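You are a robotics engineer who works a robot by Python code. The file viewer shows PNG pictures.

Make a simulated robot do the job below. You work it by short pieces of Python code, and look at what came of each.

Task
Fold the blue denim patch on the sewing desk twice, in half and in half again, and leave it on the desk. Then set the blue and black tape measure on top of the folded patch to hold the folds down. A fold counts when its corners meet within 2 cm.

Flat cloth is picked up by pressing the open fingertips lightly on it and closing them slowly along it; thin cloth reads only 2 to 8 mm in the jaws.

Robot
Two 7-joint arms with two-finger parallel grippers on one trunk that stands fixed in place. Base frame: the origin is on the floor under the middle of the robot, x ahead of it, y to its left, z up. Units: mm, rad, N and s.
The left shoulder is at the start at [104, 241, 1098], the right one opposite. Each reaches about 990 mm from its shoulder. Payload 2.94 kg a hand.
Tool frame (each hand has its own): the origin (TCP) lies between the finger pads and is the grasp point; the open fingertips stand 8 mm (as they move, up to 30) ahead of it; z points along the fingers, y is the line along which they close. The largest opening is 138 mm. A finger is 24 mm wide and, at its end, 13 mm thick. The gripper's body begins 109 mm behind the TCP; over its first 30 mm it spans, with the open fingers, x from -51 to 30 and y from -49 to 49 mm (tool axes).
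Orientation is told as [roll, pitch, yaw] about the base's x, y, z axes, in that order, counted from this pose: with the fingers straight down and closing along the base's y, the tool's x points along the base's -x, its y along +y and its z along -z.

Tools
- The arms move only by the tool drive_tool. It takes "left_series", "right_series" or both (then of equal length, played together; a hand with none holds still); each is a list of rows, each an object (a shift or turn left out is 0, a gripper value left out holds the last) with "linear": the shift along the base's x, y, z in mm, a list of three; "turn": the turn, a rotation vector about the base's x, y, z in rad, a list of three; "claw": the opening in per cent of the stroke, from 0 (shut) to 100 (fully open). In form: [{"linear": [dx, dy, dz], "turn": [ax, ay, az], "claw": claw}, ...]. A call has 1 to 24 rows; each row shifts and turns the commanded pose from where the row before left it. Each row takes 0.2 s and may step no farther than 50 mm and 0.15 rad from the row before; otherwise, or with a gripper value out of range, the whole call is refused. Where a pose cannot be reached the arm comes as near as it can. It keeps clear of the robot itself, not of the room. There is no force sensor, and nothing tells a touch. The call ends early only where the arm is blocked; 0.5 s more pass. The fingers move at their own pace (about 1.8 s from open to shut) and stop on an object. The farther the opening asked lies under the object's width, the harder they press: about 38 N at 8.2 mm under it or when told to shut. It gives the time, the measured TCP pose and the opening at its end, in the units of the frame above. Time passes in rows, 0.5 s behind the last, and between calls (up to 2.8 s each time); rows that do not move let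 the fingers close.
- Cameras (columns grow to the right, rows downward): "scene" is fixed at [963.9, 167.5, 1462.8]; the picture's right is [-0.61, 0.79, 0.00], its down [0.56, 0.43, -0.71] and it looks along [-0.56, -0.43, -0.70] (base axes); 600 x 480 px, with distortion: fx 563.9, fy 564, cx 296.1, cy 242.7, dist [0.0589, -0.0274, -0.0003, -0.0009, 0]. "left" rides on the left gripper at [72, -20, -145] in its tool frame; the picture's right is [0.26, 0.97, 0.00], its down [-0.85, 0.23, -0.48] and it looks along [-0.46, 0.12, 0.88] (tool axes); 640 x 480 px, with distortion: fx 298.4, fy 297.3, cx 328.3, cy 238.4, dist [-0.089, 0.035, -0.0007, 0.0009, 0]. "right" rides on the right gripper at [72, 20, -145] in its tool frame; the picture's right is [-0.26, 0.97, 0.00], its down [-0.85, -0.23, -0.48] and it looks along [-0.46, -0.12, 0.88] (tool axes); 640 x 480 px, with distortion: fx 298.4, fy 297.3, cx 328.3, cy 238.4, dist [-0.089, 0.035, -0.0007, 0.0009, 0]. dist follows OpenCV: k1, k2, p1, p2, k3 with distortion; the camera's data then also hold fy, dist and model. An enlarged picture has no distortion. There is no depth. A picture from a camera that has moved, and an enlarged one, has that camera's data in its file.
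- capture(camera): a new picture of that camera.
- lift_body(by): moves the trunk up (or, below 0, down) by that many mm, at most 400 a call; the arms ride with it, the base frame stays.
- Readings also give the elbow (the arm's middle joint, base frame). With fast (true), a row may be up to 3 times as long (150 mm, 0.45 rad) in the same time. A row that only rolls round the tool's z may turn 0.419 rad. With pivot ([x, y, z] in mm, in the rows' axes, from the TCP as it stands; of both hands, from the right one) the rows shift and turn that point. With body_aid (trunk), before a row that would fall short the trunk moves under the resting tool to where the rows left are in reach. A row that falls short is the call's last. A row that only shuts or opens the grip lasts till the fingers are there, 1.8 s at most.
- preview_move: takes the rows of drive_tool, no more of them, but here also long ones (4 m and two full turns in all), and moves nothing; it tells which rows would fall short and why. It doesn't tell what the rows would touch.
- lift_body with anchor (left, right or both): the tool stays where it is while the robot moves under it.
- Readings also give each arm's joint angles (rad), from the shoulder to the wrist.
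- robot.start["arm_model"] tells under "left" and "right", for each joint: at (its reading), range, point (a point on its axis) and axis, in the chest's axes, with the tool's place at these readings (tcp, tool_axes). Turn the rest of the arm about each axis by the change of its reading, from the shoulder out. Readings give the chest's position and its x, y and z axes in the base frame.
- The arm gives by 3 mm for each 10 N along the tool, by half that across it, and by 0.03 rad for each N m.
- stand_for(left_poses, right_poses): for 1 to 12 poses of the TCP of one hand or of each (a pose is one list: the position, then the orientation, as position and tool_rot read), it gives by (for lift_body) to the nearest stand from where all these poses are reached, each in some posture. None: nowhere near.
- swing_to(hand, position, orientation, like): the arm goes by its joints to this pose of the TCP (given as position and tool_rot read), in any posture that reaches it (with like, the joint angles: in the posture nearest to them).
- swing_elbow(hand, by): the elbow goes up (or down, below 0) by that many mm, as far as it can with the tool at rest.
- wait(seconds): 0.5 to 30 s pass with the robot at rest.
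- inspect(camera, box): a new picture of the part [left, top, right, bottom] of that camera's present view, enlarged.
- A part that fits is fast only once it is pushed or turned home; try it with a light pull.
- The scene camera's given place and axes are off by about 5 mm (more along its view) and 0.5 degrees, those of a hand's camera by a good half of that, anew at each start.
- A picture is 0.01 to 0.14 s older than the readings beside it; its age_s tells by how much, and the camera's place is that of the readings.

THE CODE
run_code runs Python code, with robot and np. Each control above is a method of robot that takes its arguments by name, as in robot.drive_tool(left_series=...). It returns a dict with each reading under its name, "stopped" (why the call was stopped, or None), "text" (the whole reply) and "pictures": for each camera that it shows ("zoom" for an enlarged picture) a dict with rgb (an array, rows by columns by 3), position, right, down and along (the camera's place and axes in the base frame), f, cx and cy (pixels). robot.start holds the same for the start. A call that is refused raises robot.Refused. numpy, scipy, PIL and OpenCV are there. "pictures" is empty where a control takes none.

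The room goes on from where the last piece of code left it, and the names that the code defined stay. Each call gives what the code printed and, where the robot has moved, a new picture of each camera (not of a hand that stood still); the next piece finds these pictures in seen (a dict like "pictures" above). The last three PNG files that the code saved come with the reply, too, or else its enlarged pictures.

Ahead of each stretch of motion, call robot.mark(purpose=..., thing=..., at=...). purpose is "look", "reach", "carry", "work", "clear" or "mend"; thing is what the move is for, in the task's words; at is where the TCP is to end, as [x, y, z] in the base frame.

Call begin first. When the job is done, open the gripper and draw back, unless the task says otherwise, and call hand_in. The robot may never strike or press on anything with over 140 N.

Request:
begin()

```text
The code runs in /workdir/runs/start0.
time_s: 0.0
left_position: [425.4, -76.7, 991.7]
left_tool_rot: [0.001, 0.0, 0.001]
left_finger_gap: 138.2
left_joint angles: [1.813, 0.499, -1.005, 1.702, -1.405, 1.838, -1.52]
left_elbow: [475.5, 255.8, 1154.6]
right_position: [424.7, -465.0, 1011.1]
right_tool_rot: [-0.001, -0.001, -0.002]
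right_finger_gap: 138.2
right_joint angles: [0.127, 1.707, 0.564, 2.175, 1.993, -1.906, 0.756]
right_elbow: [124.0, -613.9, 1140.9]
trunk travel left (down, up): [-250.0, 484.0]
chest position: [60.0, -1.1, 1079.4]
chest axes: [[0.9862, -0.0003, -0.1656], [0.0004, 1.0, 0.0005], [0.1656, -0.0006, 0.9862]]
at 0 s; pictures: scene, right, left
```

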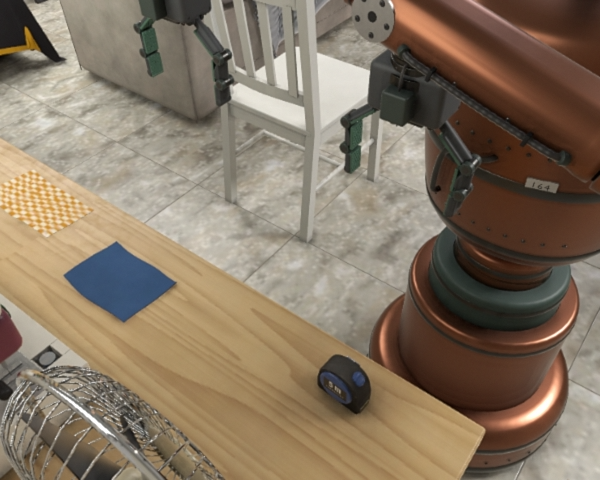

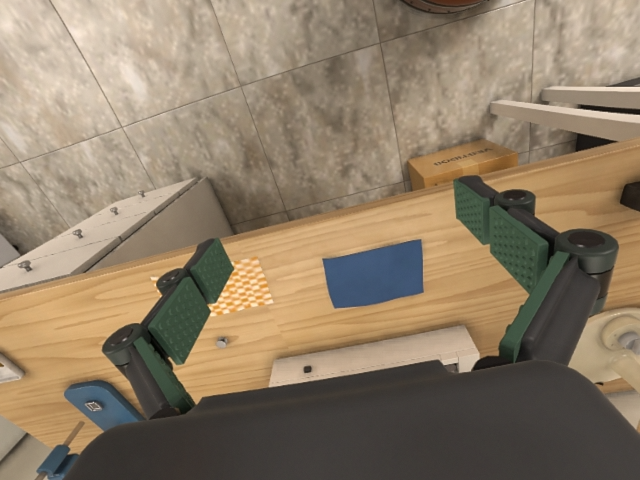

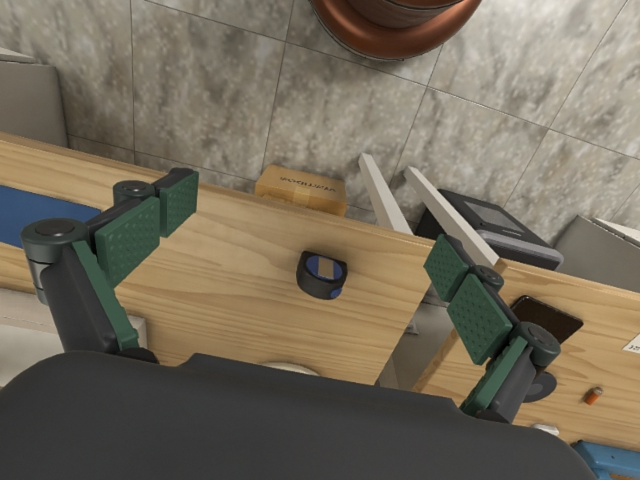

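```python
print(robot.start.keys())
for k,v in robot.start['pictures'].items():
    print(k,{a:b for a,b in v.items() if a!='rgb'})
print(robot.start['arm_model'])
print(robot.start['text'])
z1=robot.inspect(camera='scene',box=[50,220,200,340])
z2=robot.inspect(camera='scene',box=[290,335,400,425])
z3=robot.inspect(camera='right',box=[300,220,450,330])
```

```text
dict_keys(['stopped', 'text', 'time_s', 'left_position', 'left_tool_rot', 'left_finger_gap', 'left_joint angles', 'left_elbow', 'right_position', 'right_tool_rot', 'right_finger_gap', 'right_joint angles', 'right_elbow', 'trunk travel left (down, up)', 'chest position', 'chest axes', 'pictures', 'arm_model'])
scene {'position': array([ 963.9,  167.5, 1462.8]), 'right': array([-0.6081,  0.7938,  0.    ]), 'down': array([ 0.5578,  0.4273, -0.7115]), 'along': array([-0.5648, -0.4327, -0.7027]), 'f': 563.9, 'cx': 296.1, 'cy': 242.7, 'fy': 564.0, 'dist': array([ 0.0589, -0.0274, -0.0003, -0.0009,  0.    ]), 'model': 'radial', 'age_s': 0.034}
right {'position': array([ 351.9, -445.8, 1155.2]), 'right': array([2.619e-01, 9.651e-01, 8.000e-04]), 'down': array([ 0.8494, -0.2309,  0.4745]), 'along': array([ 0.4582, -0.1236, -0.8803]), 'f': 298.4, 'cx': 328.3, 'cy': 238.4, 'fy': 297.3, 'dist': array([-0.089 ,  0.035 , -0.0007,  0.0009,  0.    ]), 'model': 'radial', 'age_s': 0.05}
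left {'position': array([ 353.8,  -95.9, 1136.4]), 'right': array([-2.627e-01,  9.649e-01,  7.000e-04]), 'down': array([0.849 , 0.2308, 0.4752]), 'along': array([ 0.4584,  0.1254, -0.8799]), 'f': 298.4, 'cx': 328.3, 'cy': 238.4, 'fy': 297.3, 'dist': array([-0.089 ,  0.035 , -0.0007,  0.0009,  0.    ]), 'model': 'radial', 'age_s': 0.052}
{'left': {'at': [1.81357, 0.49969, -1.00444, 1.70152, -1.40569, 1.83766, -1.52088], 'range': [[-1.15192, 2.96706], [-0.40143, 2.56563], [-2.56563, 2.56563], [0.03491, 2.51327], [-2.86234, 2.86234], [-2.00713, 2.00713], [-3.00197, 3.00197]], 'point': [[19.6, 175.5, -0.1], [40.8, 241.4, 25.8], [147.6, 254.9, 57.7], [398.0, 256.0, 141.4], [417.9, 149.3, 179.5], [332.0, -73.8, 228.0], [341.1, -73.9, 173.8]], 'axis': [[0.0, -0.9555, -0.295], [-0.2409, -0.2864, 0.9273], [-0.9513, -0.1199, -0.2841], [0.3066, -0.2683, -0.9133], [0.0911, 0.9633, -0.2525], [0.985, -0.0498, 0.1653], [-0.1655, 0.0004, 0.9862]], 'slides': [False, False, False, False, False, False, False], 'tcp': [374.5, -73.9, -25.5], 'tool_axes': [[-0.9862, 0.0, -0.1655], [0.0001, 1.0, -0.0004], [0.1655, -0.0004, -0.9862]]}, 'right': {'at': [0.12706, 1.70763, 0.56304, 2.17503, 1.99334, -1.90625, 0.75503], 'range': [[-1.15192, 2.96706], [-0.40143, 2.56563], [-2.56563, 2.56563], [0.03491, 2.51327], [-2.86234, 2.86234], [-2.00713, 2.00713], [-3.00197, 3.00197]], 'point': [[19.5, -174.4, 0.1], [22.3, -248.3, 0.3], [24.6, -359.5, 15.8], [54.4, -615.7, 71.9], [137.8, -568.1, 135.3], [328.6, -463.5, 245.6], [337.7, -463.6, 191.4]], 'axis': [[-0.0002, -0.9552, 0.296], [-0.9919, -0.0374, -0.1215], [0.0205, -0.9902, 0.1382], [-0.6356, 0.0938, 0.7663], [0.6235, 0.6478, 0.4378], [0.6759, -0.728, 0.1146], [0.1658, -0.0013, -0.9862]], 'slides': [False, False, False, False, False, False, False], 'tcp':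 [371.2, -463.8, -7.8], 'tool_axes': [[-0.9862, -0.0004, -0.1658], [-0.0002, 1.0, -0.0013], [0.1658, -0.0013, -0.9862]]}}
time_s: 0.0
left_position: [425.4, -76.7, 991.7]
left_tool_rot: [0.001, 0.0, 0.001]
left_finger_gap: 138.2
left_joint angles: [1.813, 0.499, -1.005, 1.702, -1.405, 1.838, -1.52]
left_elbow: [475.5, 255.8, 1154.6]
right_position: [424.7, -465.0, 1011.1]
right_tool_rot: [-0.001, -0.001, -0.002]
right_finger_gap: 138.2
right_joint angles: [0.127, 1.707, 0.564, 2.175, 1.993, -1.906, 0.756]
right_elbow: [124.0, -613.9, 1140.9]
trunk travel left (down, up): [-250.0, 484.0]
chest position: [60.0, -1.1, 1079.4]
chest axes: [[0.9862, -0.0003, -0.1656], [0.0004, 1.0, 0.0005], [0.1656, -0.0006, 0.9862]]
at 0 s; pictures: 002_zoom.png, 003_zoom.png, 004_zoom.png
```

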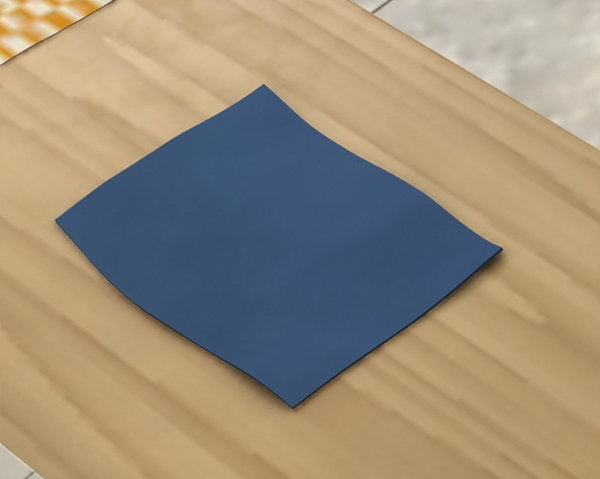

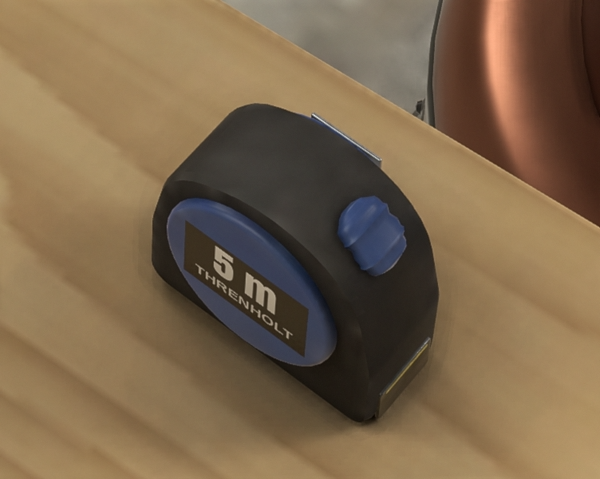

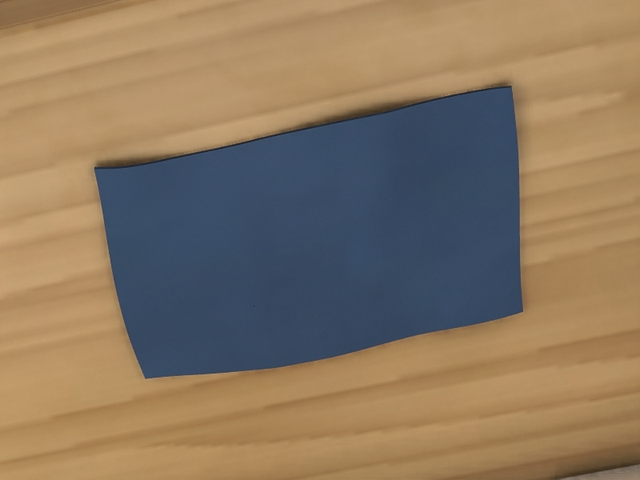

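```python
import cv2
from PIL import Image
def ray(p,u,v):
    f=p['f']; fy=p.get('fy',f)
    d=p.get('dist',None)
    if d is not None and np.any(np.array(d)!=0):
        K=np.array([[f,0,p['cx']],[0,fy,p['cy']],[0,0,1.]])
        x,y=cv2.undistortPoints(np.array([[[u,v]]],float),K,np.array(d,float))[0,0]
    else:
        x,y=(u-p['cx'])/f,(v-p['cy'])/fy
    r=np.array(p['along'])+x*np.array(p['right'])+y*np.array(p['down'])
    return np.array(p['position'],float),r/np.linalg.norm(r)
def onz(p,u,v,z):
    o,r=ray(p,u,v); return o+r*(z-o[2])/r[2]
def tri(*obs):
    A=np.zeros((3,3));b=np.zeros(3);R=[]
    for p,u,v in obs:
        o,r=ray(p,u,v);M=np.eye(3)-np.outer(r,r);A+=M;b+=M@o;R.append((o,M))
    x=np.linalg.solve(A,b)
    return x,[round(float(np.linalg.norm(M@(x-o))),1) for o,M in R]
def proj(p,X):
    X=np.array(X,float)-np.array(p['position'])
    c=np.array([X@p['right'],X@p['down'],X@p['along']])
    x,y=c[0]/c[2],c[1]/c[2]
    d=p.get('dist',None)
    if d is not None:
        k1,k2,p1,p2,k3=d; r2=x*x+y*y; s=1+k1*r2+k2*r2*r2+k3*r2**3
        x,y=x*s+2*p1*x*y+p2*(r2+2*x*x), y*s+p1*(r2+2*y*y)+2*p2*x*y
    return np.array([p['f']*x+p['cx'],p.get('fy',p['f'])*y+p['cy']])
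np.set_printoptions(precision=1,suppress=True)
Z1=z1['pictures']['zoom'];Z2=z2['pictures']['zoom'];Z3=z3['pictures']['zoom']
print({a:b for a,b in Z1.items() if a!='rgb'})
print({a:b for a,b in Z3.items() if a!='rgb'})
for a,b in [((264,85),(95,167)),((502,248),(512,86)),((293,407),(522,312)),((55,220),(146,378))]:
    print(tri((Z1,*a),(Z3,*b)))
z4=robot.inspect(camera='left',box=[280,235,370,310]);Z4=z4['pictures']['zoom']
z5=robot.inspect(camera='left',box=[0,130,160,290]);Z5=z5['pictures']['zoom']
z6=robot.inspect(camera='scene',box=[0,240,300,480]);Z6=z6['pictures']['zoom']
```

```text
{'position': array([ 963.9,  167.5, 1462.8]), 'right': array([-0.6,  0.8,  0. ]), 'down': array([ 0.6,  0.4, -0.7]), 'along': array([-0.6, -0.4, -0.7]), 'f': 2256.9, 'cx': 978.4, 'cy': 90.7, 'age_s': 0.034}
{'position': array([ 351.9, -445.8, 1155.2]), 'right': array([0.3, 1. , 0. ]), 'down': array([ 0.8, -0.2,  0.5]), 'along': array([ 0.5, -0.1, -0.9]), 'f': 1249.5, 'cx': 119.5, 'cy': 82.1, 'age_s': 0.05}
(array([ 589.5, -519.2,  760.4]), [0.2, 0.2])
(array([ 594.1, -365. ,  762. ]), [1.1, 1.1])
(array([ 699.7, -372.4,  759.1]), [1.5, 1.5])
(array([ 695. , -527.1,  758.7]), [0.3, 0.3])
at 0 s; pictures: 005_zoom.png, 006_zoom.png, 007_zoom.png
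```

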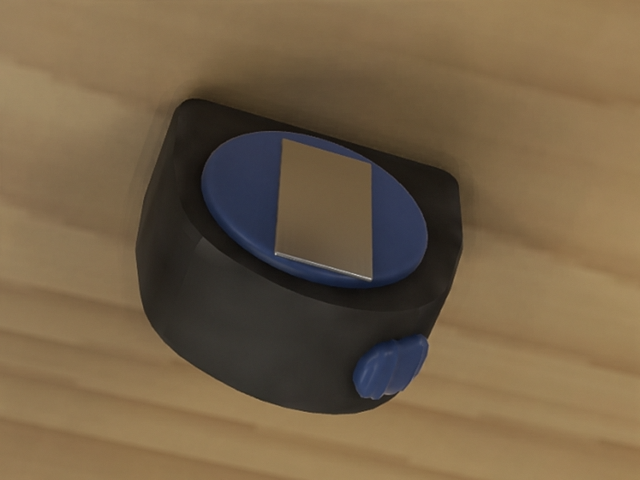

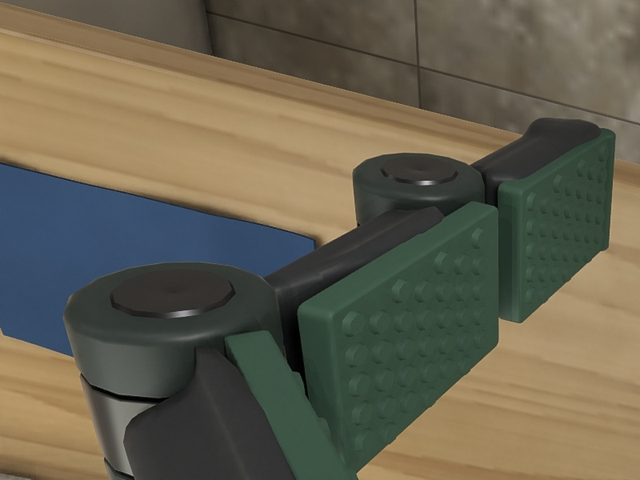

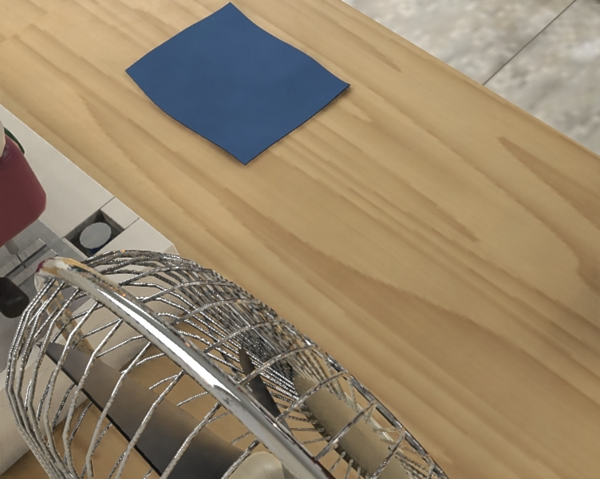

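```python
S=robot.start['pictures']['scene'];R0=robot.start['pictures']['right'];L0=robot.start['pictures']['left']
zd=757
print('desk edge',[onz(S,*q,zd) for q in [(0,140),(245,283),(484,429)]])
print('machine base', [onz(R0,*q,zd) for q in [(275,360),(465,326)]],[onz(R0,*q,zd+60) for q in [(275,360),(465,326)]])
# tape clip corners
print(tri((Z2,312,115),(Z4,276,254)),tri((Z2,381,162),(Z4,372,279)))
print('button',tri((Z2,372,232),(Z4,392,368)))
for z in (757,):
    print([onz(Z4,*q,z) for q in [(185,97),(455,172)]],[onz(Z2,*q,z) for q in [(368,422),(155,272),(428,365)]])
z7=robot.inspect(camera='right',box=[240,290,500,420]);Z7=z7['pictures']['zoom']
z8=robot.inspect(camera='scene',box=[0,280,140,440]);Z8=z8['pictures']['zoom']
z9=robot.inspect(camera='scene',box=[100,255,200,335]);Z9=z9['pictures']['zoom']
```

```text
desk edge [array([ 533.7, -960.3,  757. ]), array([ 523.7, -276.5,  757. ]), array([523.9, 144. , 757. ])]
machine base [array([ 797.7, -676.4,  757. ]), array([ 804.7, -305.6,  757. ])] [array([ 730.5, -641.7,  817. ]), array([ 736.5, -326.7,  817. ])]
(array([576.2, -45.9, 815.3]), [3.1, 3.1]) (array([577.3, -24.8, 814.9]), [3.3, 3.3])
button (array([596.9, -14.9, 817.3]), [3.3, 3.3])
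[array([580.4, -71.8, 757. ]), array([583.7,  -4.9, 757. ])] [array([608.6,   0.8, 757. ]), array([606.5, -67.5, 757. ]), array([585.7,   4.4, 757. ])]
at 0 s; pictures: 008_zoom.png, 009_zoom.png, 010_zoom.png
```

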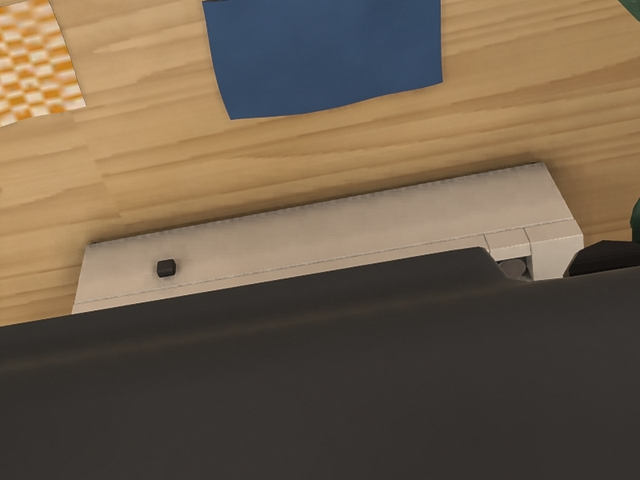

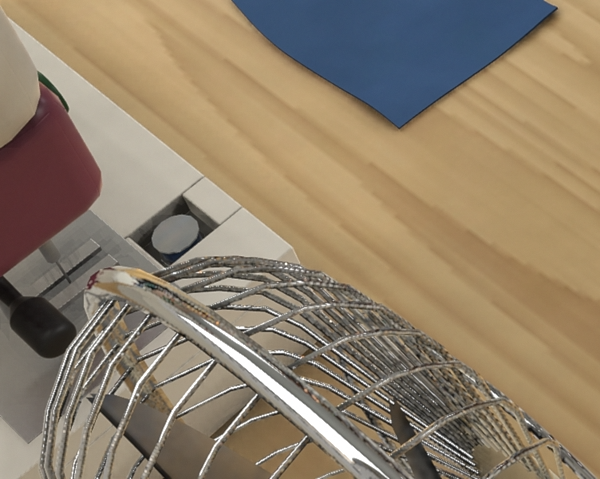

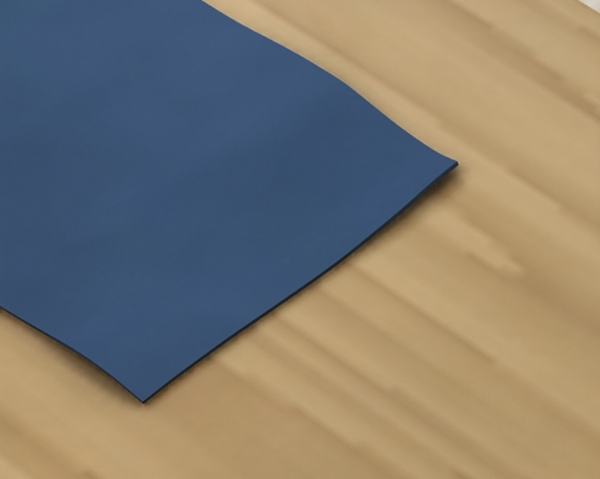

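```python
from scipy.spatial.transform import Rotation as Rot
RB=np.diag([-1.,1,-1])
def RM(rpy): return Rot.from_euler('xyz',rpy)
cmd={h:[np.array(robot.start[h+'_position'],float),RM(robot.start[h+'_tool_rot']),100.] for h in ('left','right')}
def rows_from(h,poses,commit=False):
    p,r,c=cmd[h]; rows=[]
    for q in poses:
        P,Rr=np.array(q[0],float),q[1]
        row={'linear':[float(x) for x in P-p],'turn':[float(x) for x in (Rr*r.inv()).as_rotvec()]}
        if len(q)>2 and q[2] is not None: row['claw']=float(q[2]); c=q[2]
        rows.append(row);p,r=P,Rr
    if commit: cmd[h]=[p,r,c]
    return rows
def line(p0,r0,p1,r1,n,claw=None,ease=True):
    out=[];rv=(r1*r0.inv()).as_rotvec()
    for i in range(1,n+1):
        t=i/n
        if ease: t=0.5*t+0.5*(3*t*t-2*t**3)
        out.append((np.array(p0)+(np.array(p1)-np.array(p0))*t,Rot.from_rotvec(rv*t)*r0,claw))
    return out
last=None
def go(h,poses,**kw):
    global last
    rows=rows_from(h,poses)
    last=robot.drive_tool(**{h+'_series':rows},**kw)
    rows_from(h,poses,True)
    print('stopped',last['stopped'],'| cmd',cmd[h][0],np.round(cmd[h][1].as_euler('xyz'),3).tolist(),'| meas',last[h+'_position'],last[h+'_tool_rot'],'gap',last[h+'_finger_gap'])
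    return last
for z in (756,758,760):
    print(z,[onz(Z3,*b,z) for b in [(95,167),(512,86),(522,312),(146,378)]])
print('fan',[onz(S,100,368,z) for z in (1000,1100,1200)],[onz(S,220,475,z) for z in (1000,1100,1200)])
print(robot.preview_move(right_series=rows_from('right',[([642,-505,835],RM([0,0,-0.05]),25),([642,-505,787],RM([0,0,-0.05])),([645,-445,830],RM([-0.4,0,-0.05])),([647,-370,795],RM([-0.9,0,-0.05]))]))['text'])
```

```text
756 [array([ 592.3, -520.3,  756. ]), array([ 598.7, -364.5,  756. ]), array([ 703.8, -372.9,  756. ]), array([ 697.6, -527.8,  756. ])]
758 [array([ 591.1, -519.9,  758. ]), array([ 597.4, -364.9,  758. ]), array([ 702.1, -373.2,  758. ]), array([ 695.8, -527.4,  758. ])]
760 [array([ 589.9, -519.5,  760. ]), array([ 596.2, -365.4,  760. ]), array([ 700.3, -373.6,  760. ]), array([ 694.1, -527. ,  760. ])]
fan [array([ 838.6, -162.1, 1000. ]), array([ 865.7,  -90.9, 1100. ]), array([ 892.8,  -19.7, 1200. ])] [array([ 844.5,   -2.3, 1000. ]), array([ 870.3,   34.4, 1100. ]), array([ 896.1,   71.1, 1200. ])]
right hand would fall short: row 3, 4 (row 3: joint 1, 2 at its end (1 is at the shoulder); short by 25.0 mm and 0.14 rad; another posture of the arm reaches the last pose; with body_aid the robot looks for a place from which the rows are in reach)
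at 0 s; pictures: scene
```

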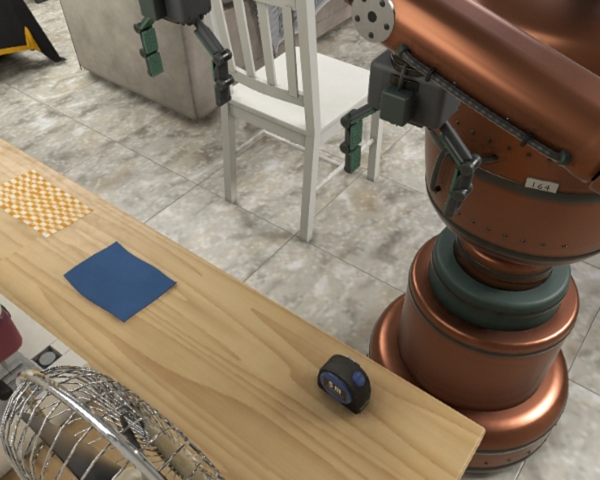

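```python
AM=robot.start['arm_model']
def fk(h,q,st=None):
    st=st or robot.start
    m=AM[h];T=np.eye(4);pts=[]
    for i in range(7):
        a=np.array(m['axis'][i]);a/=np.linalg.norm(a);p=np.array(m['point'][i])
        pts.append((T@np.r_[p,1])[:3])
        Rm=Rot.from_rotvec(a*(q[i]-m['at'][i])).as_matrix();Ti=np.eye(4);Ti[:3,:3]=Rm;Ti[:3,3]=p-Rm@p
        T=T@Ti
    C=np.array(st['chest axes']).T;c=np.array(st['chest position'])
    P=C@(T@np.r_[m['tcp'],1])[:3]+c;Rr=C@T[:3,:3]@np.array(m['tool_axes']).T
    return P,Rr,[C@p+c for p in pts]
print(fk('right',robot.start['right_joint angles']))
def pv(h,poses):
    print(robot.preview_move(**{h+'_series':rows_from(h,poses)})['text'].split('\n')[0])
y=-0.05
f1=[([647,-385,835],RM([0,0,y]),25),([647,-385,787],RM([0,0,y])),([645,-445,830],RM([0.4,0,y])),([642,-520,795],RM([0.9,0,y])),([642,-545,830],RM([0.9,0,y]))]
pv('right',f1)
for sg in (1,-1):
    Y=y+sg*np.pi/2
    def T2(t): return Rot.from_euler('z',y)*Rot.from_euler('y',t)*Rot.from_euler('z',sg*np.pi/2)
    print('sg',sg,'far to near')
    pv('right',f1+[([685,-485,835],T2(0)),([685,-485,787],T2(0)),([640,-485,820],T2(-0.4)),([590,-485,795],T2(-0.9))])
    print('sg',sg,'near to far')
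    pv('right',f1+[([605,-485,835],T2(0)),([605,-485,787],T2(0)),([640,-485,820],T2(0.4)),([700,-485,795],T2(0.7))])
    print('tape')
    pv('right',f1+[([685,-485,835],T2(0)),([595,-34,900],T2(0)),([595,-34,800],T2(0))])
    pv('left',[([595,-34,900],T2(0)),([595,-34,800],T2(0)),([595,-34,900],T2(0)),([620,-485,820],T2(0))])
    pv('left',[([595,-34,900],T2(0)),([595,-34,800],T2(0)),([595,-34,900],T2(0)),([620,-405,820],T2(0))])
```

```text
(array([ 424.8, -465. , 1010.2]), array([[-1.,  0.,  0.],
       [ 0.,  1., -0.],
       [-0., -0., -1.]]), [array([  79.2, -175.5, 1076.2]), array([  81.9, -249.4, 1075.9]), array([  86.7, -360.6, 1090.7]), array([ 125.3, -616.9, 1140.8]), array([ 218. , -569.4, 1189.6]), array([ 424.4, -465. , 1267.1]), array([ 424.5, -465. , 1212.2])])
every row is in reach
sg 1 far to near
right hand would fall short: row 6 (row 6: joint 6 at its end (1 is at the shoulder); short by 67.0 mm and 1.606 rad; another posture of the arm reaches the last pose; with body_aid the robot looks for a place from which the rows are in reach)
sg 1 near to far
right hand would fall short: row 9 (row 9: joint 6 at its end (1 is at the shoulder); short by 39.0 mm and 0.192 rad; no clear posture reaches the last pose from here; with body_aid the robot looks for a place from which the rows are in reach)
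tape
right hand would fall short: row 6 (row 6: joint 6 at its end (1 is at the shoulder); short by 67.0 mm and 1.606 rad; another posture of the arm reaches the last pose; with body_aid the robot looks for a place from which the rows are in reach)
left hand would fall short: row 4 (row 4: joint 4 at its end (1 is at the shoulder); short by 206.0 mm and 0.0 rad; no clear posture reaches the last pose from here; with body_aid the robot looks for a place from which the rows are in reach)
left hand would fall short: row 4 (row 4: joint 4 at its end (1 is at the shoulder); short by 128.0 mm and 0.0 rad; no clear posture reaches the last pose from here; with body_aid the robot looks for a place from which the rows are in reach)
sg -1 far to near
every row is in reach
sg -1 near to far
right hand would fall short: row 9 (row 9: joint 6 at its end (1 is at the shoulder); short by 40.0 mm and 0.192 rad; no clear posture reaches the last pose from here; with body_aid the robot looks for a place from which the rows are in reach)
tape
every row is in reach
left hand would fall short: row 1, 2, 3, 4 (row 1: joint 7 at its end (1 is at the shoulder); short by 58.0 mm and 0.471 rad; no clear posture reaches the last pose from here; with body_aid the robot looks for a place from which the rows are in reach)
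left hand would fall short: row 1, 2, 3, 4 (row 1: joint 7 at its end (1 is at the shoulder); short by 58.0 mm and 0.471 rad; no clear posture reaches the last pose from here; with body_aid the robot looks for a place from which the rows are in reach)
at 0 s; pictures: scene
```

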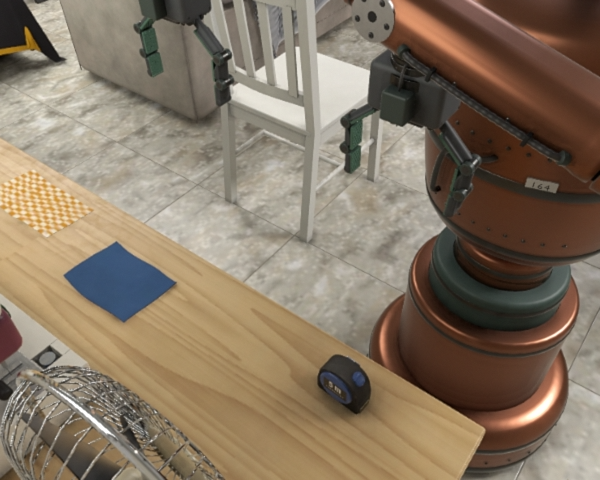

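```python
robot.mark(purpose='reach',thing='blue denim patch',at=[648,-389,822])
p0,r0,_=cmd['right']
p1=np.array([648,-389,822.]);r1=RM([0,0,-0.06])
ctrl=np.array([630,-395,960.])
poses=[];n=11
for i in range(1,n+1):
    t=i/n;t=0.4*t+0.6*(3*t*t-2*t**3)
    poses.append(((1-t)**2*p0+2*t*(1-t)*ctrl+t*t*p1,Rot.from_rotvec((r1*r0.inv()).as_rotvec()*t)*r0,26))
go('right',poses)
print(last['text'])
```

```text
stopped None | cmd [ 648. -389.  822.] [0.0, 0.0, -0.06] | meas [648.5, -390.4, 820.8] [-0.002, 0.003, -0.058] gap 35.8
time_s: 2.8
left_position: [425.4, -76.2, 991.3]
left_tool_rot: [0.001, 0.0, 0.001]
left_finger_gap: 138.2
left_joint angles: [1.808, 0.499, -1.007, 1.703, -1.408, 1.834, -1.522]
left_elbow: [474.9, 257.9, 1154.3]
right_position: [648.5, -390.4, 820.8]
right_tool_rot: [-0.002, 0.003, -0.058]
right_finger_gap: 35.8
right_joint angles: [-1.168, 2.567, 1.087, 1.538, 2.005, -1.121, 0.611]
right_elbow: [329.2, -476.5, 1216.0]
right joints allow a turn about the tool's z of: [2.269, -3.491]
trunk travel left (down, up): [-250.0, 484.0]
chest position: [58.6, 0.5, 1081.6]
chest axes: [[0.9865, 0.0, -0.1635], [0.0, 1.0, 0.0002], [0.1635, -0.0002, 0.9865]]
at 3 s; pictures: scene, right
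```

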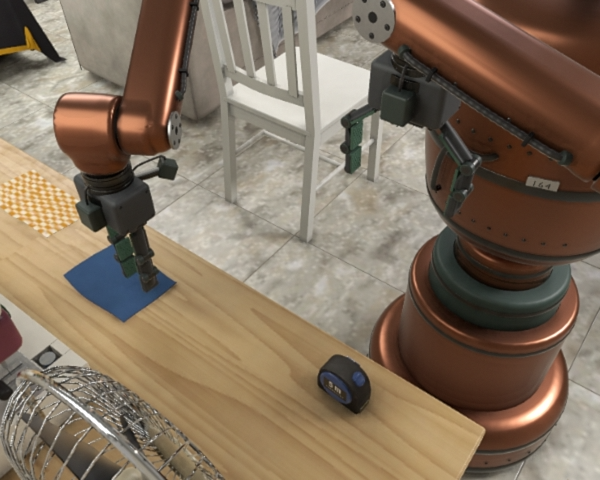

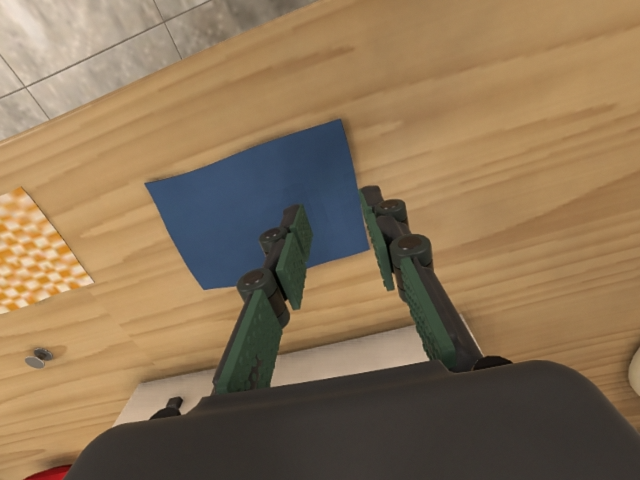

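```python
R1=seen['right']
a=robot.inspect(camera='right',box=[130,100,400,302])['pictures']['zoom']
b=robot.inspect(camera='right',box=[270,160,410,265])['pictures']['zoom']
c=robot.inspect(camera='scene',box=[90,240,190,320])['pictures']['zoom']
```

```text
at 3 s; pictures: 027_zoom.png, 028_zoom.png, 029_zoom.png
```

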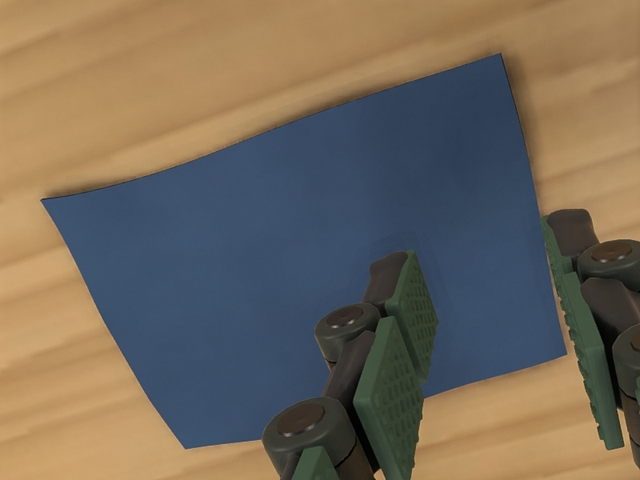

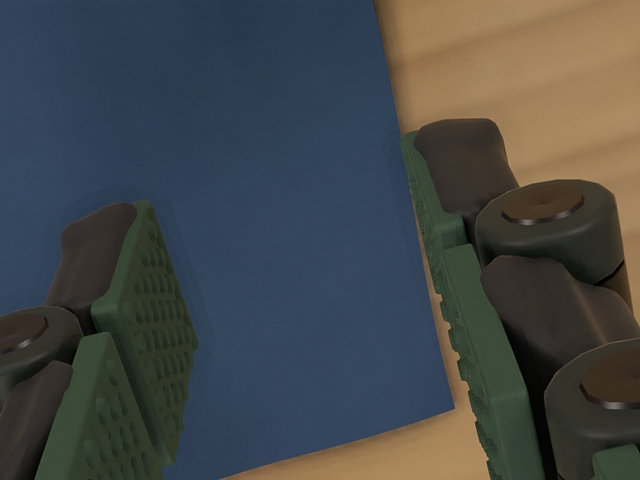

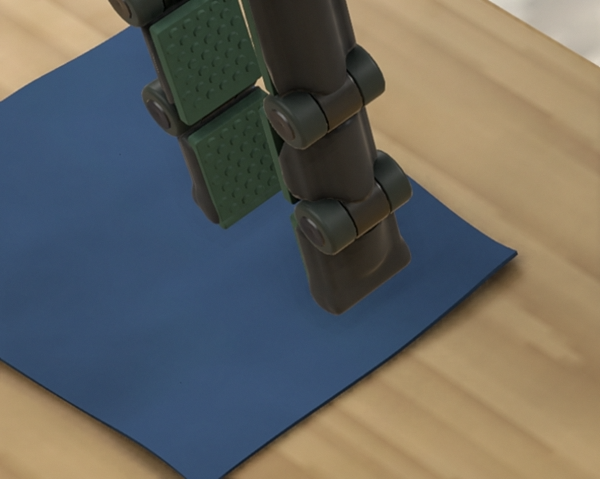

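```python
for s,r,q in [((264,85),(95,167),(41,200)),((502,248),(512,86),(501,53)),((293,407),(522,312),(566,355)),((55,220),(146,378),(186,449))]:
    print('R-R',tri((Z3,*r),(a,*q)),'S-R',tri((Z1,*s),(a,*q)),'all',tri((Z1,*s),(Z3,*r),(a,*q)))
# fingertip corners of inner pad
print(tri((b,197,346),(c,224,228)), tri((b,148,201),(c,282,193)))
P=np.array(last['right_position']);Rm=RM(last['right_tool_rot']).as_matrix()@RB
for uv in [(197,346),(148,201),(404,136)]:
    o,r=ray(b,*uv);o=Rm.T@(o-P);r=Rm.T@r
    for xx in ([-12,-11] if uv[1]>300 else [12,11]):
        print(uv,o+r*(xx-o[0])/r[0])
```

```text
R-R (array([ 597.3, -522.4,  749.9]), [1.4, 1.4]) S-R (array([ 596.1, -506.9,  773. ]), [0.1, 0.1]) all (array([ 592.6, -518.3,  759.7]), [3.2, 2.6, 5.0])
R-R (array([ 602. , -365.4,  751.7]), [1.8, 1.8]) S-R (array([ 598.1, -364.5,  765.1]), [4.1, 4.1]) all (array([ 596.9, -365.4,  762. ]), [3.7, 1.6, 4.9])
R-R (array([ 704.7, -373.8,  756.4]), [1.3, 1.3]) S-R (array([ 700.9, -372.5,  760.8]), [2.8, 2.8]) all (array([ 700.8, -373. ,  760. ]), [2.9, 0.7, 2.9])
R-R (array([ 702.9, -529.2,  750.9]), [0.7, 0.7]) S-R (array([ 696.7, -521.2,  763.4]), [0.6, 0.6]) all (array([ 696.5, -525.6,  759. ]), [1.4, 2.1, 3.0])
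(array([ 655.8, -402.3,  801.9]), [1.8, 1.8]) (array([ 635.9, -402.8,  797.4]), [1.1, 1.1])
(197, 346) [-12.  -13.9  24. ]
(197, 346) [-11.  -13.5  22. ]
(148, 201) [ 12.  -13.3  20.5]
(148, 201) [ 11.  -13.8  23.3]
(404, 136) [12.  20.9 20.5]
(404, 136) [11.  21.  23.2]
at 3 s; pictures: none, as the robot has not moved
```

```python
from scipy.optimize import least_squares
def corr(p,e):
    B=np.array([p['right'],p['down'],p['along']]).T
    U,_,Vt=np.linalg.svd(B);B=U@Vt
    B2=B@Rot.from_rotvec(e[3:]).as_matrix()
    q={k:v for k,v in p.items() if k!='rgb'};q['position']=np.array(p['position'])+B@e[:3];q['right'],q['down'],q['along']=B2.T
    return q
OBS=[] # (cam, pic, pointname, u,v, sigma px)
for nme,s,r,q in zip('ABCD',[(264,85),(502,248),(293,407),(55,220)],[(95,167),(512,86),(522,312),(146,378)],[(41,200),(501,53),(566,355),(186,449)]):
    OBS+=[('scene',Z1,nme,*s,1.5),('right',Z3,nme,*r,2.5),('right',a,nme,*q,2)]
OBS+=[('scene',Z2,'c1',312,115,3),('left',Z4,'c1',276,254,3),('scene',Z2,'c2',381,162,3),('left',Z4,'c2',372,279,3),('left',Z5,'B',315,240,4)]
TO=[] # tool-fixed points: (cam,pic,P,R,signx,signy,gap,u,v)
TO+=[('right',b,P,Rm,-1,-1,35.8,197,346),('right',b,P,Rm,1,-1,35.8,150,201),('right',b,P,Rm,1,1,35.8,402,136),('scene',c,P,Rm,-1,-1,35.8,224,228)]
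def bundle(OBS,TO,show=True):
    names=sorted({o[2] for o in OBS})
    X0=[tri(*[(o[1],o[3],o[4]) for o in OBS if o[2]==n])[0] for n in names]
    ci={'scene':0,'right':1,'left':2}
    def res(x):
        E=x[:18].reshape(3,6);tip,hw=x[18:20];X=x[20:].reshape(-1,3);r=[]
        r+=list(E[0]/np.array([3,3,5,.005,.005,.005]))+list(E[1]/np.array([2,2,2.5,.004,.004,.004]))+list(E[2]/np.array([2,2,2.5,.004,.004,.004]))
        r+=[(tip-27)/4,(hw-11.5)/0.7]
        for cam,p,n,u,v,s in OBS: r+=list((proj(corr(p,E[ci[cam]]),X[names.index(n)])-[u,v])/s)
        for cam,p,P_,R_,sx,sy,g,u,v in TO: r+=list((proj(corr(p,E[ci[cam]]),P_+R_@np.array([sx*hw,sy*g/2,tip]))-[u,v])/4)
        return np.array(r)
    s=least_squares(res,np.r_[np.zeros(18),27,11.5,np.ravel(X0)],x_scale=np.r_[np.tile([1,1,1,.002,.002,.002],3),np.ones(2+3*len(names))])
    C=np.linalg.inv(s.jac.T@s.jac);sd=np.sqrt(np.diag(C))
    E=s.x[:18].reshape(3,6)
    if show:
        print('cost',s.cost,len(s.fun));print(np.c_[E[:,:3],E[:,3:]*1000]);print('tip,hw',s.x[18:20],sd[18:20])
        for i,n in enumerate(names): print(n,s.x[20+3*i:23+3*i],sd[20+3*i:23+3*i])
    return dict(zip(ci,E)),dict(zip(names,s.x[20:].reshape(-1,3)))
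E,PT=bundle(OBS,TO)
```

```text
cost 9.51941867515573 62
[[-2.8  1.   0.  -5.6 -4.   3.3]
 [-2.4 -2.1 -2.4 -3.3 -6.8  1.4]
 [ 1.1  1.4  0.3 -2.4  2.  -2.2]]
tip,hw [28.9 11.8] [2.  0.3]
A [ 594.2 -527.1  751.1] [0.8 1.1 2.3]
B [ 599.  -369.7  754.1] [0.7 0.6 2.2]
C [ 705.5 -377.5  752.1] [0.8 0.7 2.2]
D [ 700.9 -534.8  750.8] [0.9 1.1 2.4]
c1 [582.4 -45.6 811.3] [1.5 1.5 2.6]
c2 [583.4 -24.3 811.2] [1.5 1.6 2.6]
at 3 s; pictures: none, as the robot has not moved
```

```python
ac=corr(a,E['right'])
print([onz(ac,*q,753) for q in [(501,53),(520,120),(535,185),(552,280),(566,355)]])
robot.mark(purpose='reach',thing='blue denim patch',at=[652,-389,780])
p0,r0,_=cmd['right']
r1=RM([0,0,-0.07])
poses=[([650.5,-388.5,805],r1),([651.5,-388,791],r1),([651.5,-388,784],r1),([651.5,-388,781],r1)]
go('right',poses)
print(last['right_joint angles'])
b2=robot.inspect(camera='right',box=[270,160,410,265])['pictures']['zoom']
c2=robot.inspect(camera='scene',box=[100,255,190,327])['pictures']['zoom']
```

```text
[array([ 599.4, -369.8,  753. ]), array([ 619.5, -370. ,  753. ]), array([ 640.6, -371.3,  753. ]), array([ 674.6, -375. ,  753. ]), array([ 705.3, -378.2,  753. ])]
stopped None | cmd [ 651.5 -388.   781. ] [0.0, 0.0, -0.07] | meas [648.8, -390.2, 819.7] [-0.002, 0.003, -0.058] gap 35.8
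[-1.168, 2.567, 1.086, 1.541, 2.004, -1.117, 0.613]
at 3 s; pictures: scene, 031_zoom.png, 032_zoom.png
```

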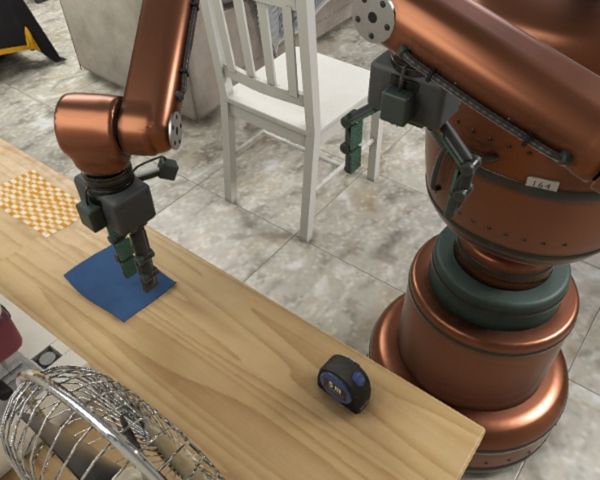

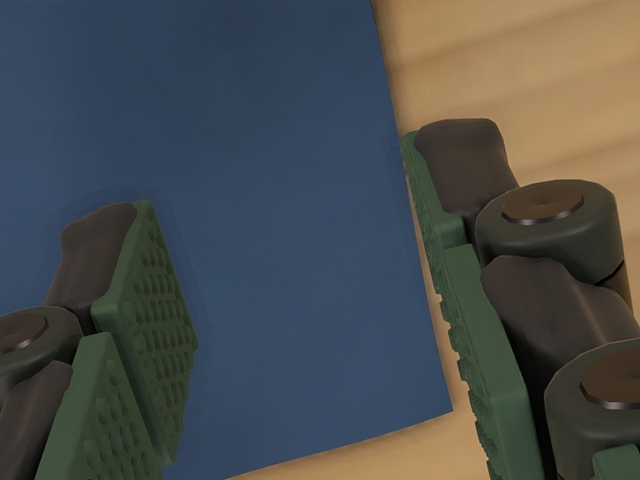

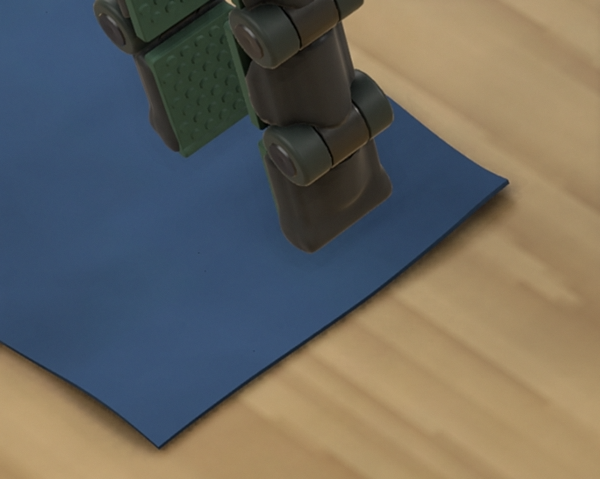

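```python
print(last['text'])
cmd['right']=[np.array(last['right_position']),RM(last['right_tool_rot']),26]
pv('right',poses)
pv('right',[([651.5,-388,781],r1)])
print(robot.preview_move(right_series=[{'linear':[0,0,-10]}]*4)['text'])
```

```text
time_s: 3.3
left_position: [425.4, -76.3, 991.3]
left_tool_rot: [0.003, 0.002, 0.001]
left_finger_gap: 138.2
left_joint angles: [1.808, 0.499, -1.007, 1.702, -1.408, 1.834, -1.524]
left_elbow: [474.9, 257.9, 1154.3]
right_position: [648.8, -390.2, 819.7]
right_tool_rot: [-0.002, 0.003, -0.058]
right_finger_gap: 35.8
right_joint angles: [-1.168, 2.567, 1.086, 1.541, 2.004, -1.117, 0.613]
right_elbow: [329.2, -476.5, 1216.0]
right hand out of reach, approached as far as the arm can: row 1 (row 1: joint 1, 2 at its end (1 is at the shoulder); short by 16.0 mm and 0.017 rad)
right joints allow a turn about the tool's z of: [2.269, -3.491]
trunk travel left (down, up): [-250.0, 484.0]
chest position: [58.7, 0.4, 1081.5]
chest axes: [[0.9865, 0.0001, -0.1635], [0.0, 1.0, 0.0004], [0.1635, -0.0003, 0.9865]]
right hand would fall short: row 1, 2, 4 (row 1: joint 1, 2 at its end (1 is at the shoulder); short by 9.0 mm and 0.0 rad; another posture of the arm reaches the last pose; with body_aid the robot looks for a place from which the rows are in reach)
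right hand would fall short: row 1 (row 1: joint 1, 2 at its end (1 is at the shoulder); short by 34.0 mm and 0.017 rad; another posture of the arm reaches the last pose; with body_aid the robot looks for a place from which the rows are in reach)
right hand would fall short: row 2, 4 (row 2: joint 1, 2 at its end (1 is at the shoulder); short by 11.0 mm and 0.0 rad; another posture of the arm reaches the last pose; with body_aid the robot looks for a place from which the rows are in reach)
at 3 s; pictures: scene
```

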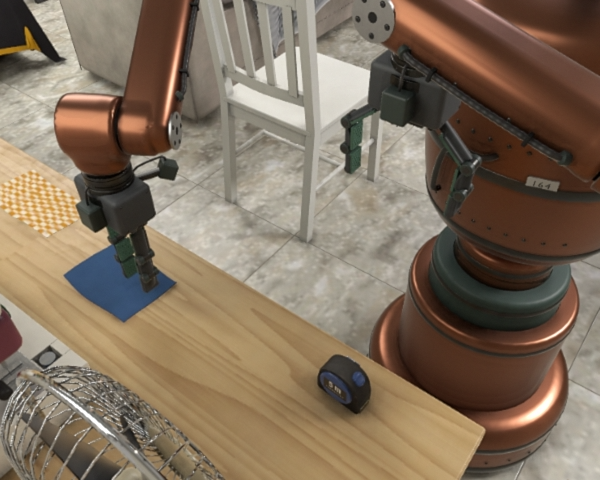

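```python
np.set_printoptions(precision=2,suppress=True)
rng=np.random.default_rng(0)
LIM=np.array(AM['right']['range'])
def ik(h,P,Rr,q0,st,fix=None):
    Rt=Rr.as_matrix()@RB
    def f(q):
        p,R_,_=fk(h,q,st)
        r=np.r_[(p-P)/100,Rot.from_matrix(R_@Rt.T).as_rotvec(),(q-q0)*1e-3]
        if fix is not None: r=np.r_[r,q[fix[0]]-fix[1]]
        return r
    s=least_squares(f,np.clip(q0,LIM[:,0]+1e-4,LIM[:,1]-1e-4),bounds=(LIM[:,0],LIM[:,1]),max_nfev=60)
    return s.x,np.linalg.norm(s.fun[:6])
def marg(q): return np.min(np.minimum(q-LIM[:,0],LIM[:,1]-q))
sol=[]
for i in range(70):
    q,e=ik('right',np.array([651.5,-388,781]),r1,rng.uniform(LIM[:,0],LIM[:,1]),last)
    if e<3e-3: sol.append(q)
for q in sorted(sol,key=lambda q:(q[1]>1.57,q[5]>0,q[0])): print(q,round(marg(q),2),fk('right',q,last)[2][3])
```

```text
[ 0.83  0.84 -0.3   1.67  1.04 -2.01  0.63] 0.0 [ 331.   -479.37  906.63]
[ 0.83  0.84 -0.3   1.67  1.04 -2.01  0.63] 0.0 [ 331.   -479.37  906.63]
[ 0.83  0.84 -0.3   1.67  1.04 -2.01  0.63] 0.0 [ 331.   -479.37  906.63]
[ 0.85  0.91 -0.37  1.68  1.12 -1.94  0.67] 0.07 [ 328.37 -495.18  925.8 ]
[ 0.85  0.92 -0.39  1.68  1.13 -1.93  0.68] 0.08 [ 328.06 -497.24  928.64]
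[ 0.85  0.92 -0.39  1.68  1.13 -1.93  0.68] 0.08 [ 328.02 -497.52  929.02]
[ 0.86  0.95 -0.42  1.68  1.16 -1.9   0.69] 0.1 [ 327.2  -503.21  937.4 ]
[ 1.12  1.22 -0.92  1.71  1.46 -1.56  0.78] 0.45 [ 326.56 -540.44 1044.58]
[ 1.25  1.27 -1.12  1.72  1.54 -1.46  0.79] 0.55 [ 329.47 -541.37 1078.83]
[ 1.26  1.27 -1.13  1.72  1.54 -1.45  0.79] 0.56 [ 329.72 -541.26 1081.14]
[ 1.26 -0.09  1.    1.36 -0.81 -2.01 -0.58] 0.0 [ 420.93 -158.69  911.78]
[ 1.36  1.3  -1.28  1.72  1.59 -1.38  0.79] 0.63 [ 332.57 -538.94 1104.22]
[ 1.36  1.3  -1.28  1.72  1.59 -1.38  0.79] 0.63 [ 332.58 -538.93 1104.27]
[ 1.55  1.31 -1.56  1.72  1.68 -1.25  0.78] 0.76 [ 338.94 -529.85 1143.06]
[ 1.56 -0.15  1.53  1.32 -1.23 -1.72 -0.75] 0.25 [ 442.27 -113.53  997.38]
[ 1.72 -0.13  1.81  1.31 -1.43 -1.56 -0.78] 0.27 [ 449.92 -105.42 1046.93]
[ 1.88 -0.06  2.1   1.31 -1.65 -1.38 -0.79] 0.34 [ 455.23 -109.02 1102.63]
[ 1.89  1.25 -2.04  1.71  1.87 -1.03  0.73] 0.52 [ 354.89 -497.3  1207.57]
[ 1.91 -0.04  2.17  1.31 -1.69 -1.34 -0.78] 0.36 [ 455.91 -111.59 1114.75]
[ 1.96  1.23 -2.14  1.7   1.92 -0.98  0.71] 0.43 [ 359.1  -487.4  1220.29]
[ 0.91  0.96 -0.32  1.32 -2.09  1.86 -2.83] 0.14 [ 334.83 -504.5   952.61]
[ 0.91  0.97 -0.34  1.31 -2.07  1.85 -2.82] 0.16 [ 334.65 -506.62  956.5 ]
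[ 1.    1.09 -0.6   1.3  -1.87  1.71 -2.77] 0.23 [ 334.07 -524.02  998.84]
[ 1.1   1.17 -0.81  1.3  -1.73  1.6  -2.74] 0.26 [ 335.24 -531.58 1032.79]
[ 1.16  1.2  -0.93  1.3  -1.67  1.54 -2.74] 0.27 [ 336.37 -533.49 1050.15]
[ 1.27 -0.12  1.23  1.69  2.12  2.01  2.14] 0.0 [ 416.26 -151.89  906.87]
[ 1.31  1.25 -1.21  1.31 -1.52  1.42 -2.73] 0.27 [ 339.98 -533.27 1087.58]
[ 1.33 -0.14  1.32  1.7   2.05  1.95  2.11] 0.06 [ 421.27 -138.43  923.44]
[ 1.36 -0.15  1.36  1.7   2.02  1.92  2.09] 0.09 [ 423.68 -132.3   932.2 ]
[ 1.58  1.28 -1.66  1.32 -1.31  1.24 -2.76] 0.24 [ 348.34 -522.03 1142.25]
[ 1.6   1.28 -1.69  1.32 -1.29  1.23 -2.76] 0.24 [ 348.93 -520.98 1145.3 ]
[ 1.63  1.28 -1.74  1.32 -1.27  1.21 -2.77] 0.23 [ 350.16 -518.72 1151.51]
[ 1.68  1.27 -1.83  1.32 -1.22  1.17 -2.78] 0.22 [ 352.24 -514.69 1161.41]
[ 1.86 -0.11  2.04  1.72  1.61  1.42  1.97] 0.29 [ 449.78  -95.59 1089.8 ]
[ 1.94 -0.06  2.16  1.71  1.53  1.32  1.97] 0.34 [ 451.83 -101.7  1121.89]
[ 1.97  1.18 -2.36  1.34 -0.91  0.96 -2.9 ] 0.1 [ 367.81 -478.69 1218.99]
[ 2.    1.17 -2.41  1.35 -0.86  0.94 -2.92] 0.08 [ 369.92 -473.17 1225.17]
[2.09 0.08 2.4  1.7  1.35 1.1  2.  ] 0.16 [ 452.04 -130.71 1188.98]
[2.1  0.09 2.42 1.7  1.33 1.08 2.  ] 0.15 [ 451.83 -133.39 1193.14]
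[2.13 0.12 2.46 1.7  1.29 1.04 2.02] 0.1 [ 451.09 -141.4  1204.57]
[2.18 0.21 2.57 1.69 1.18 0.94 2.06] 0.0 [ 448.15 -164.97 1231.56]
[2.18 0.21 2.57 1.69 1.18 0.94 2.06] 0.0 [ 448.15 -164.97 1231.56]
[2.18 0.21 2.57 1.69 1.18 0.94 2.06] 0.0 [ 448.15 -164.97 1231.56]
at 3 s; pictures: none, as the robot has not moved
```

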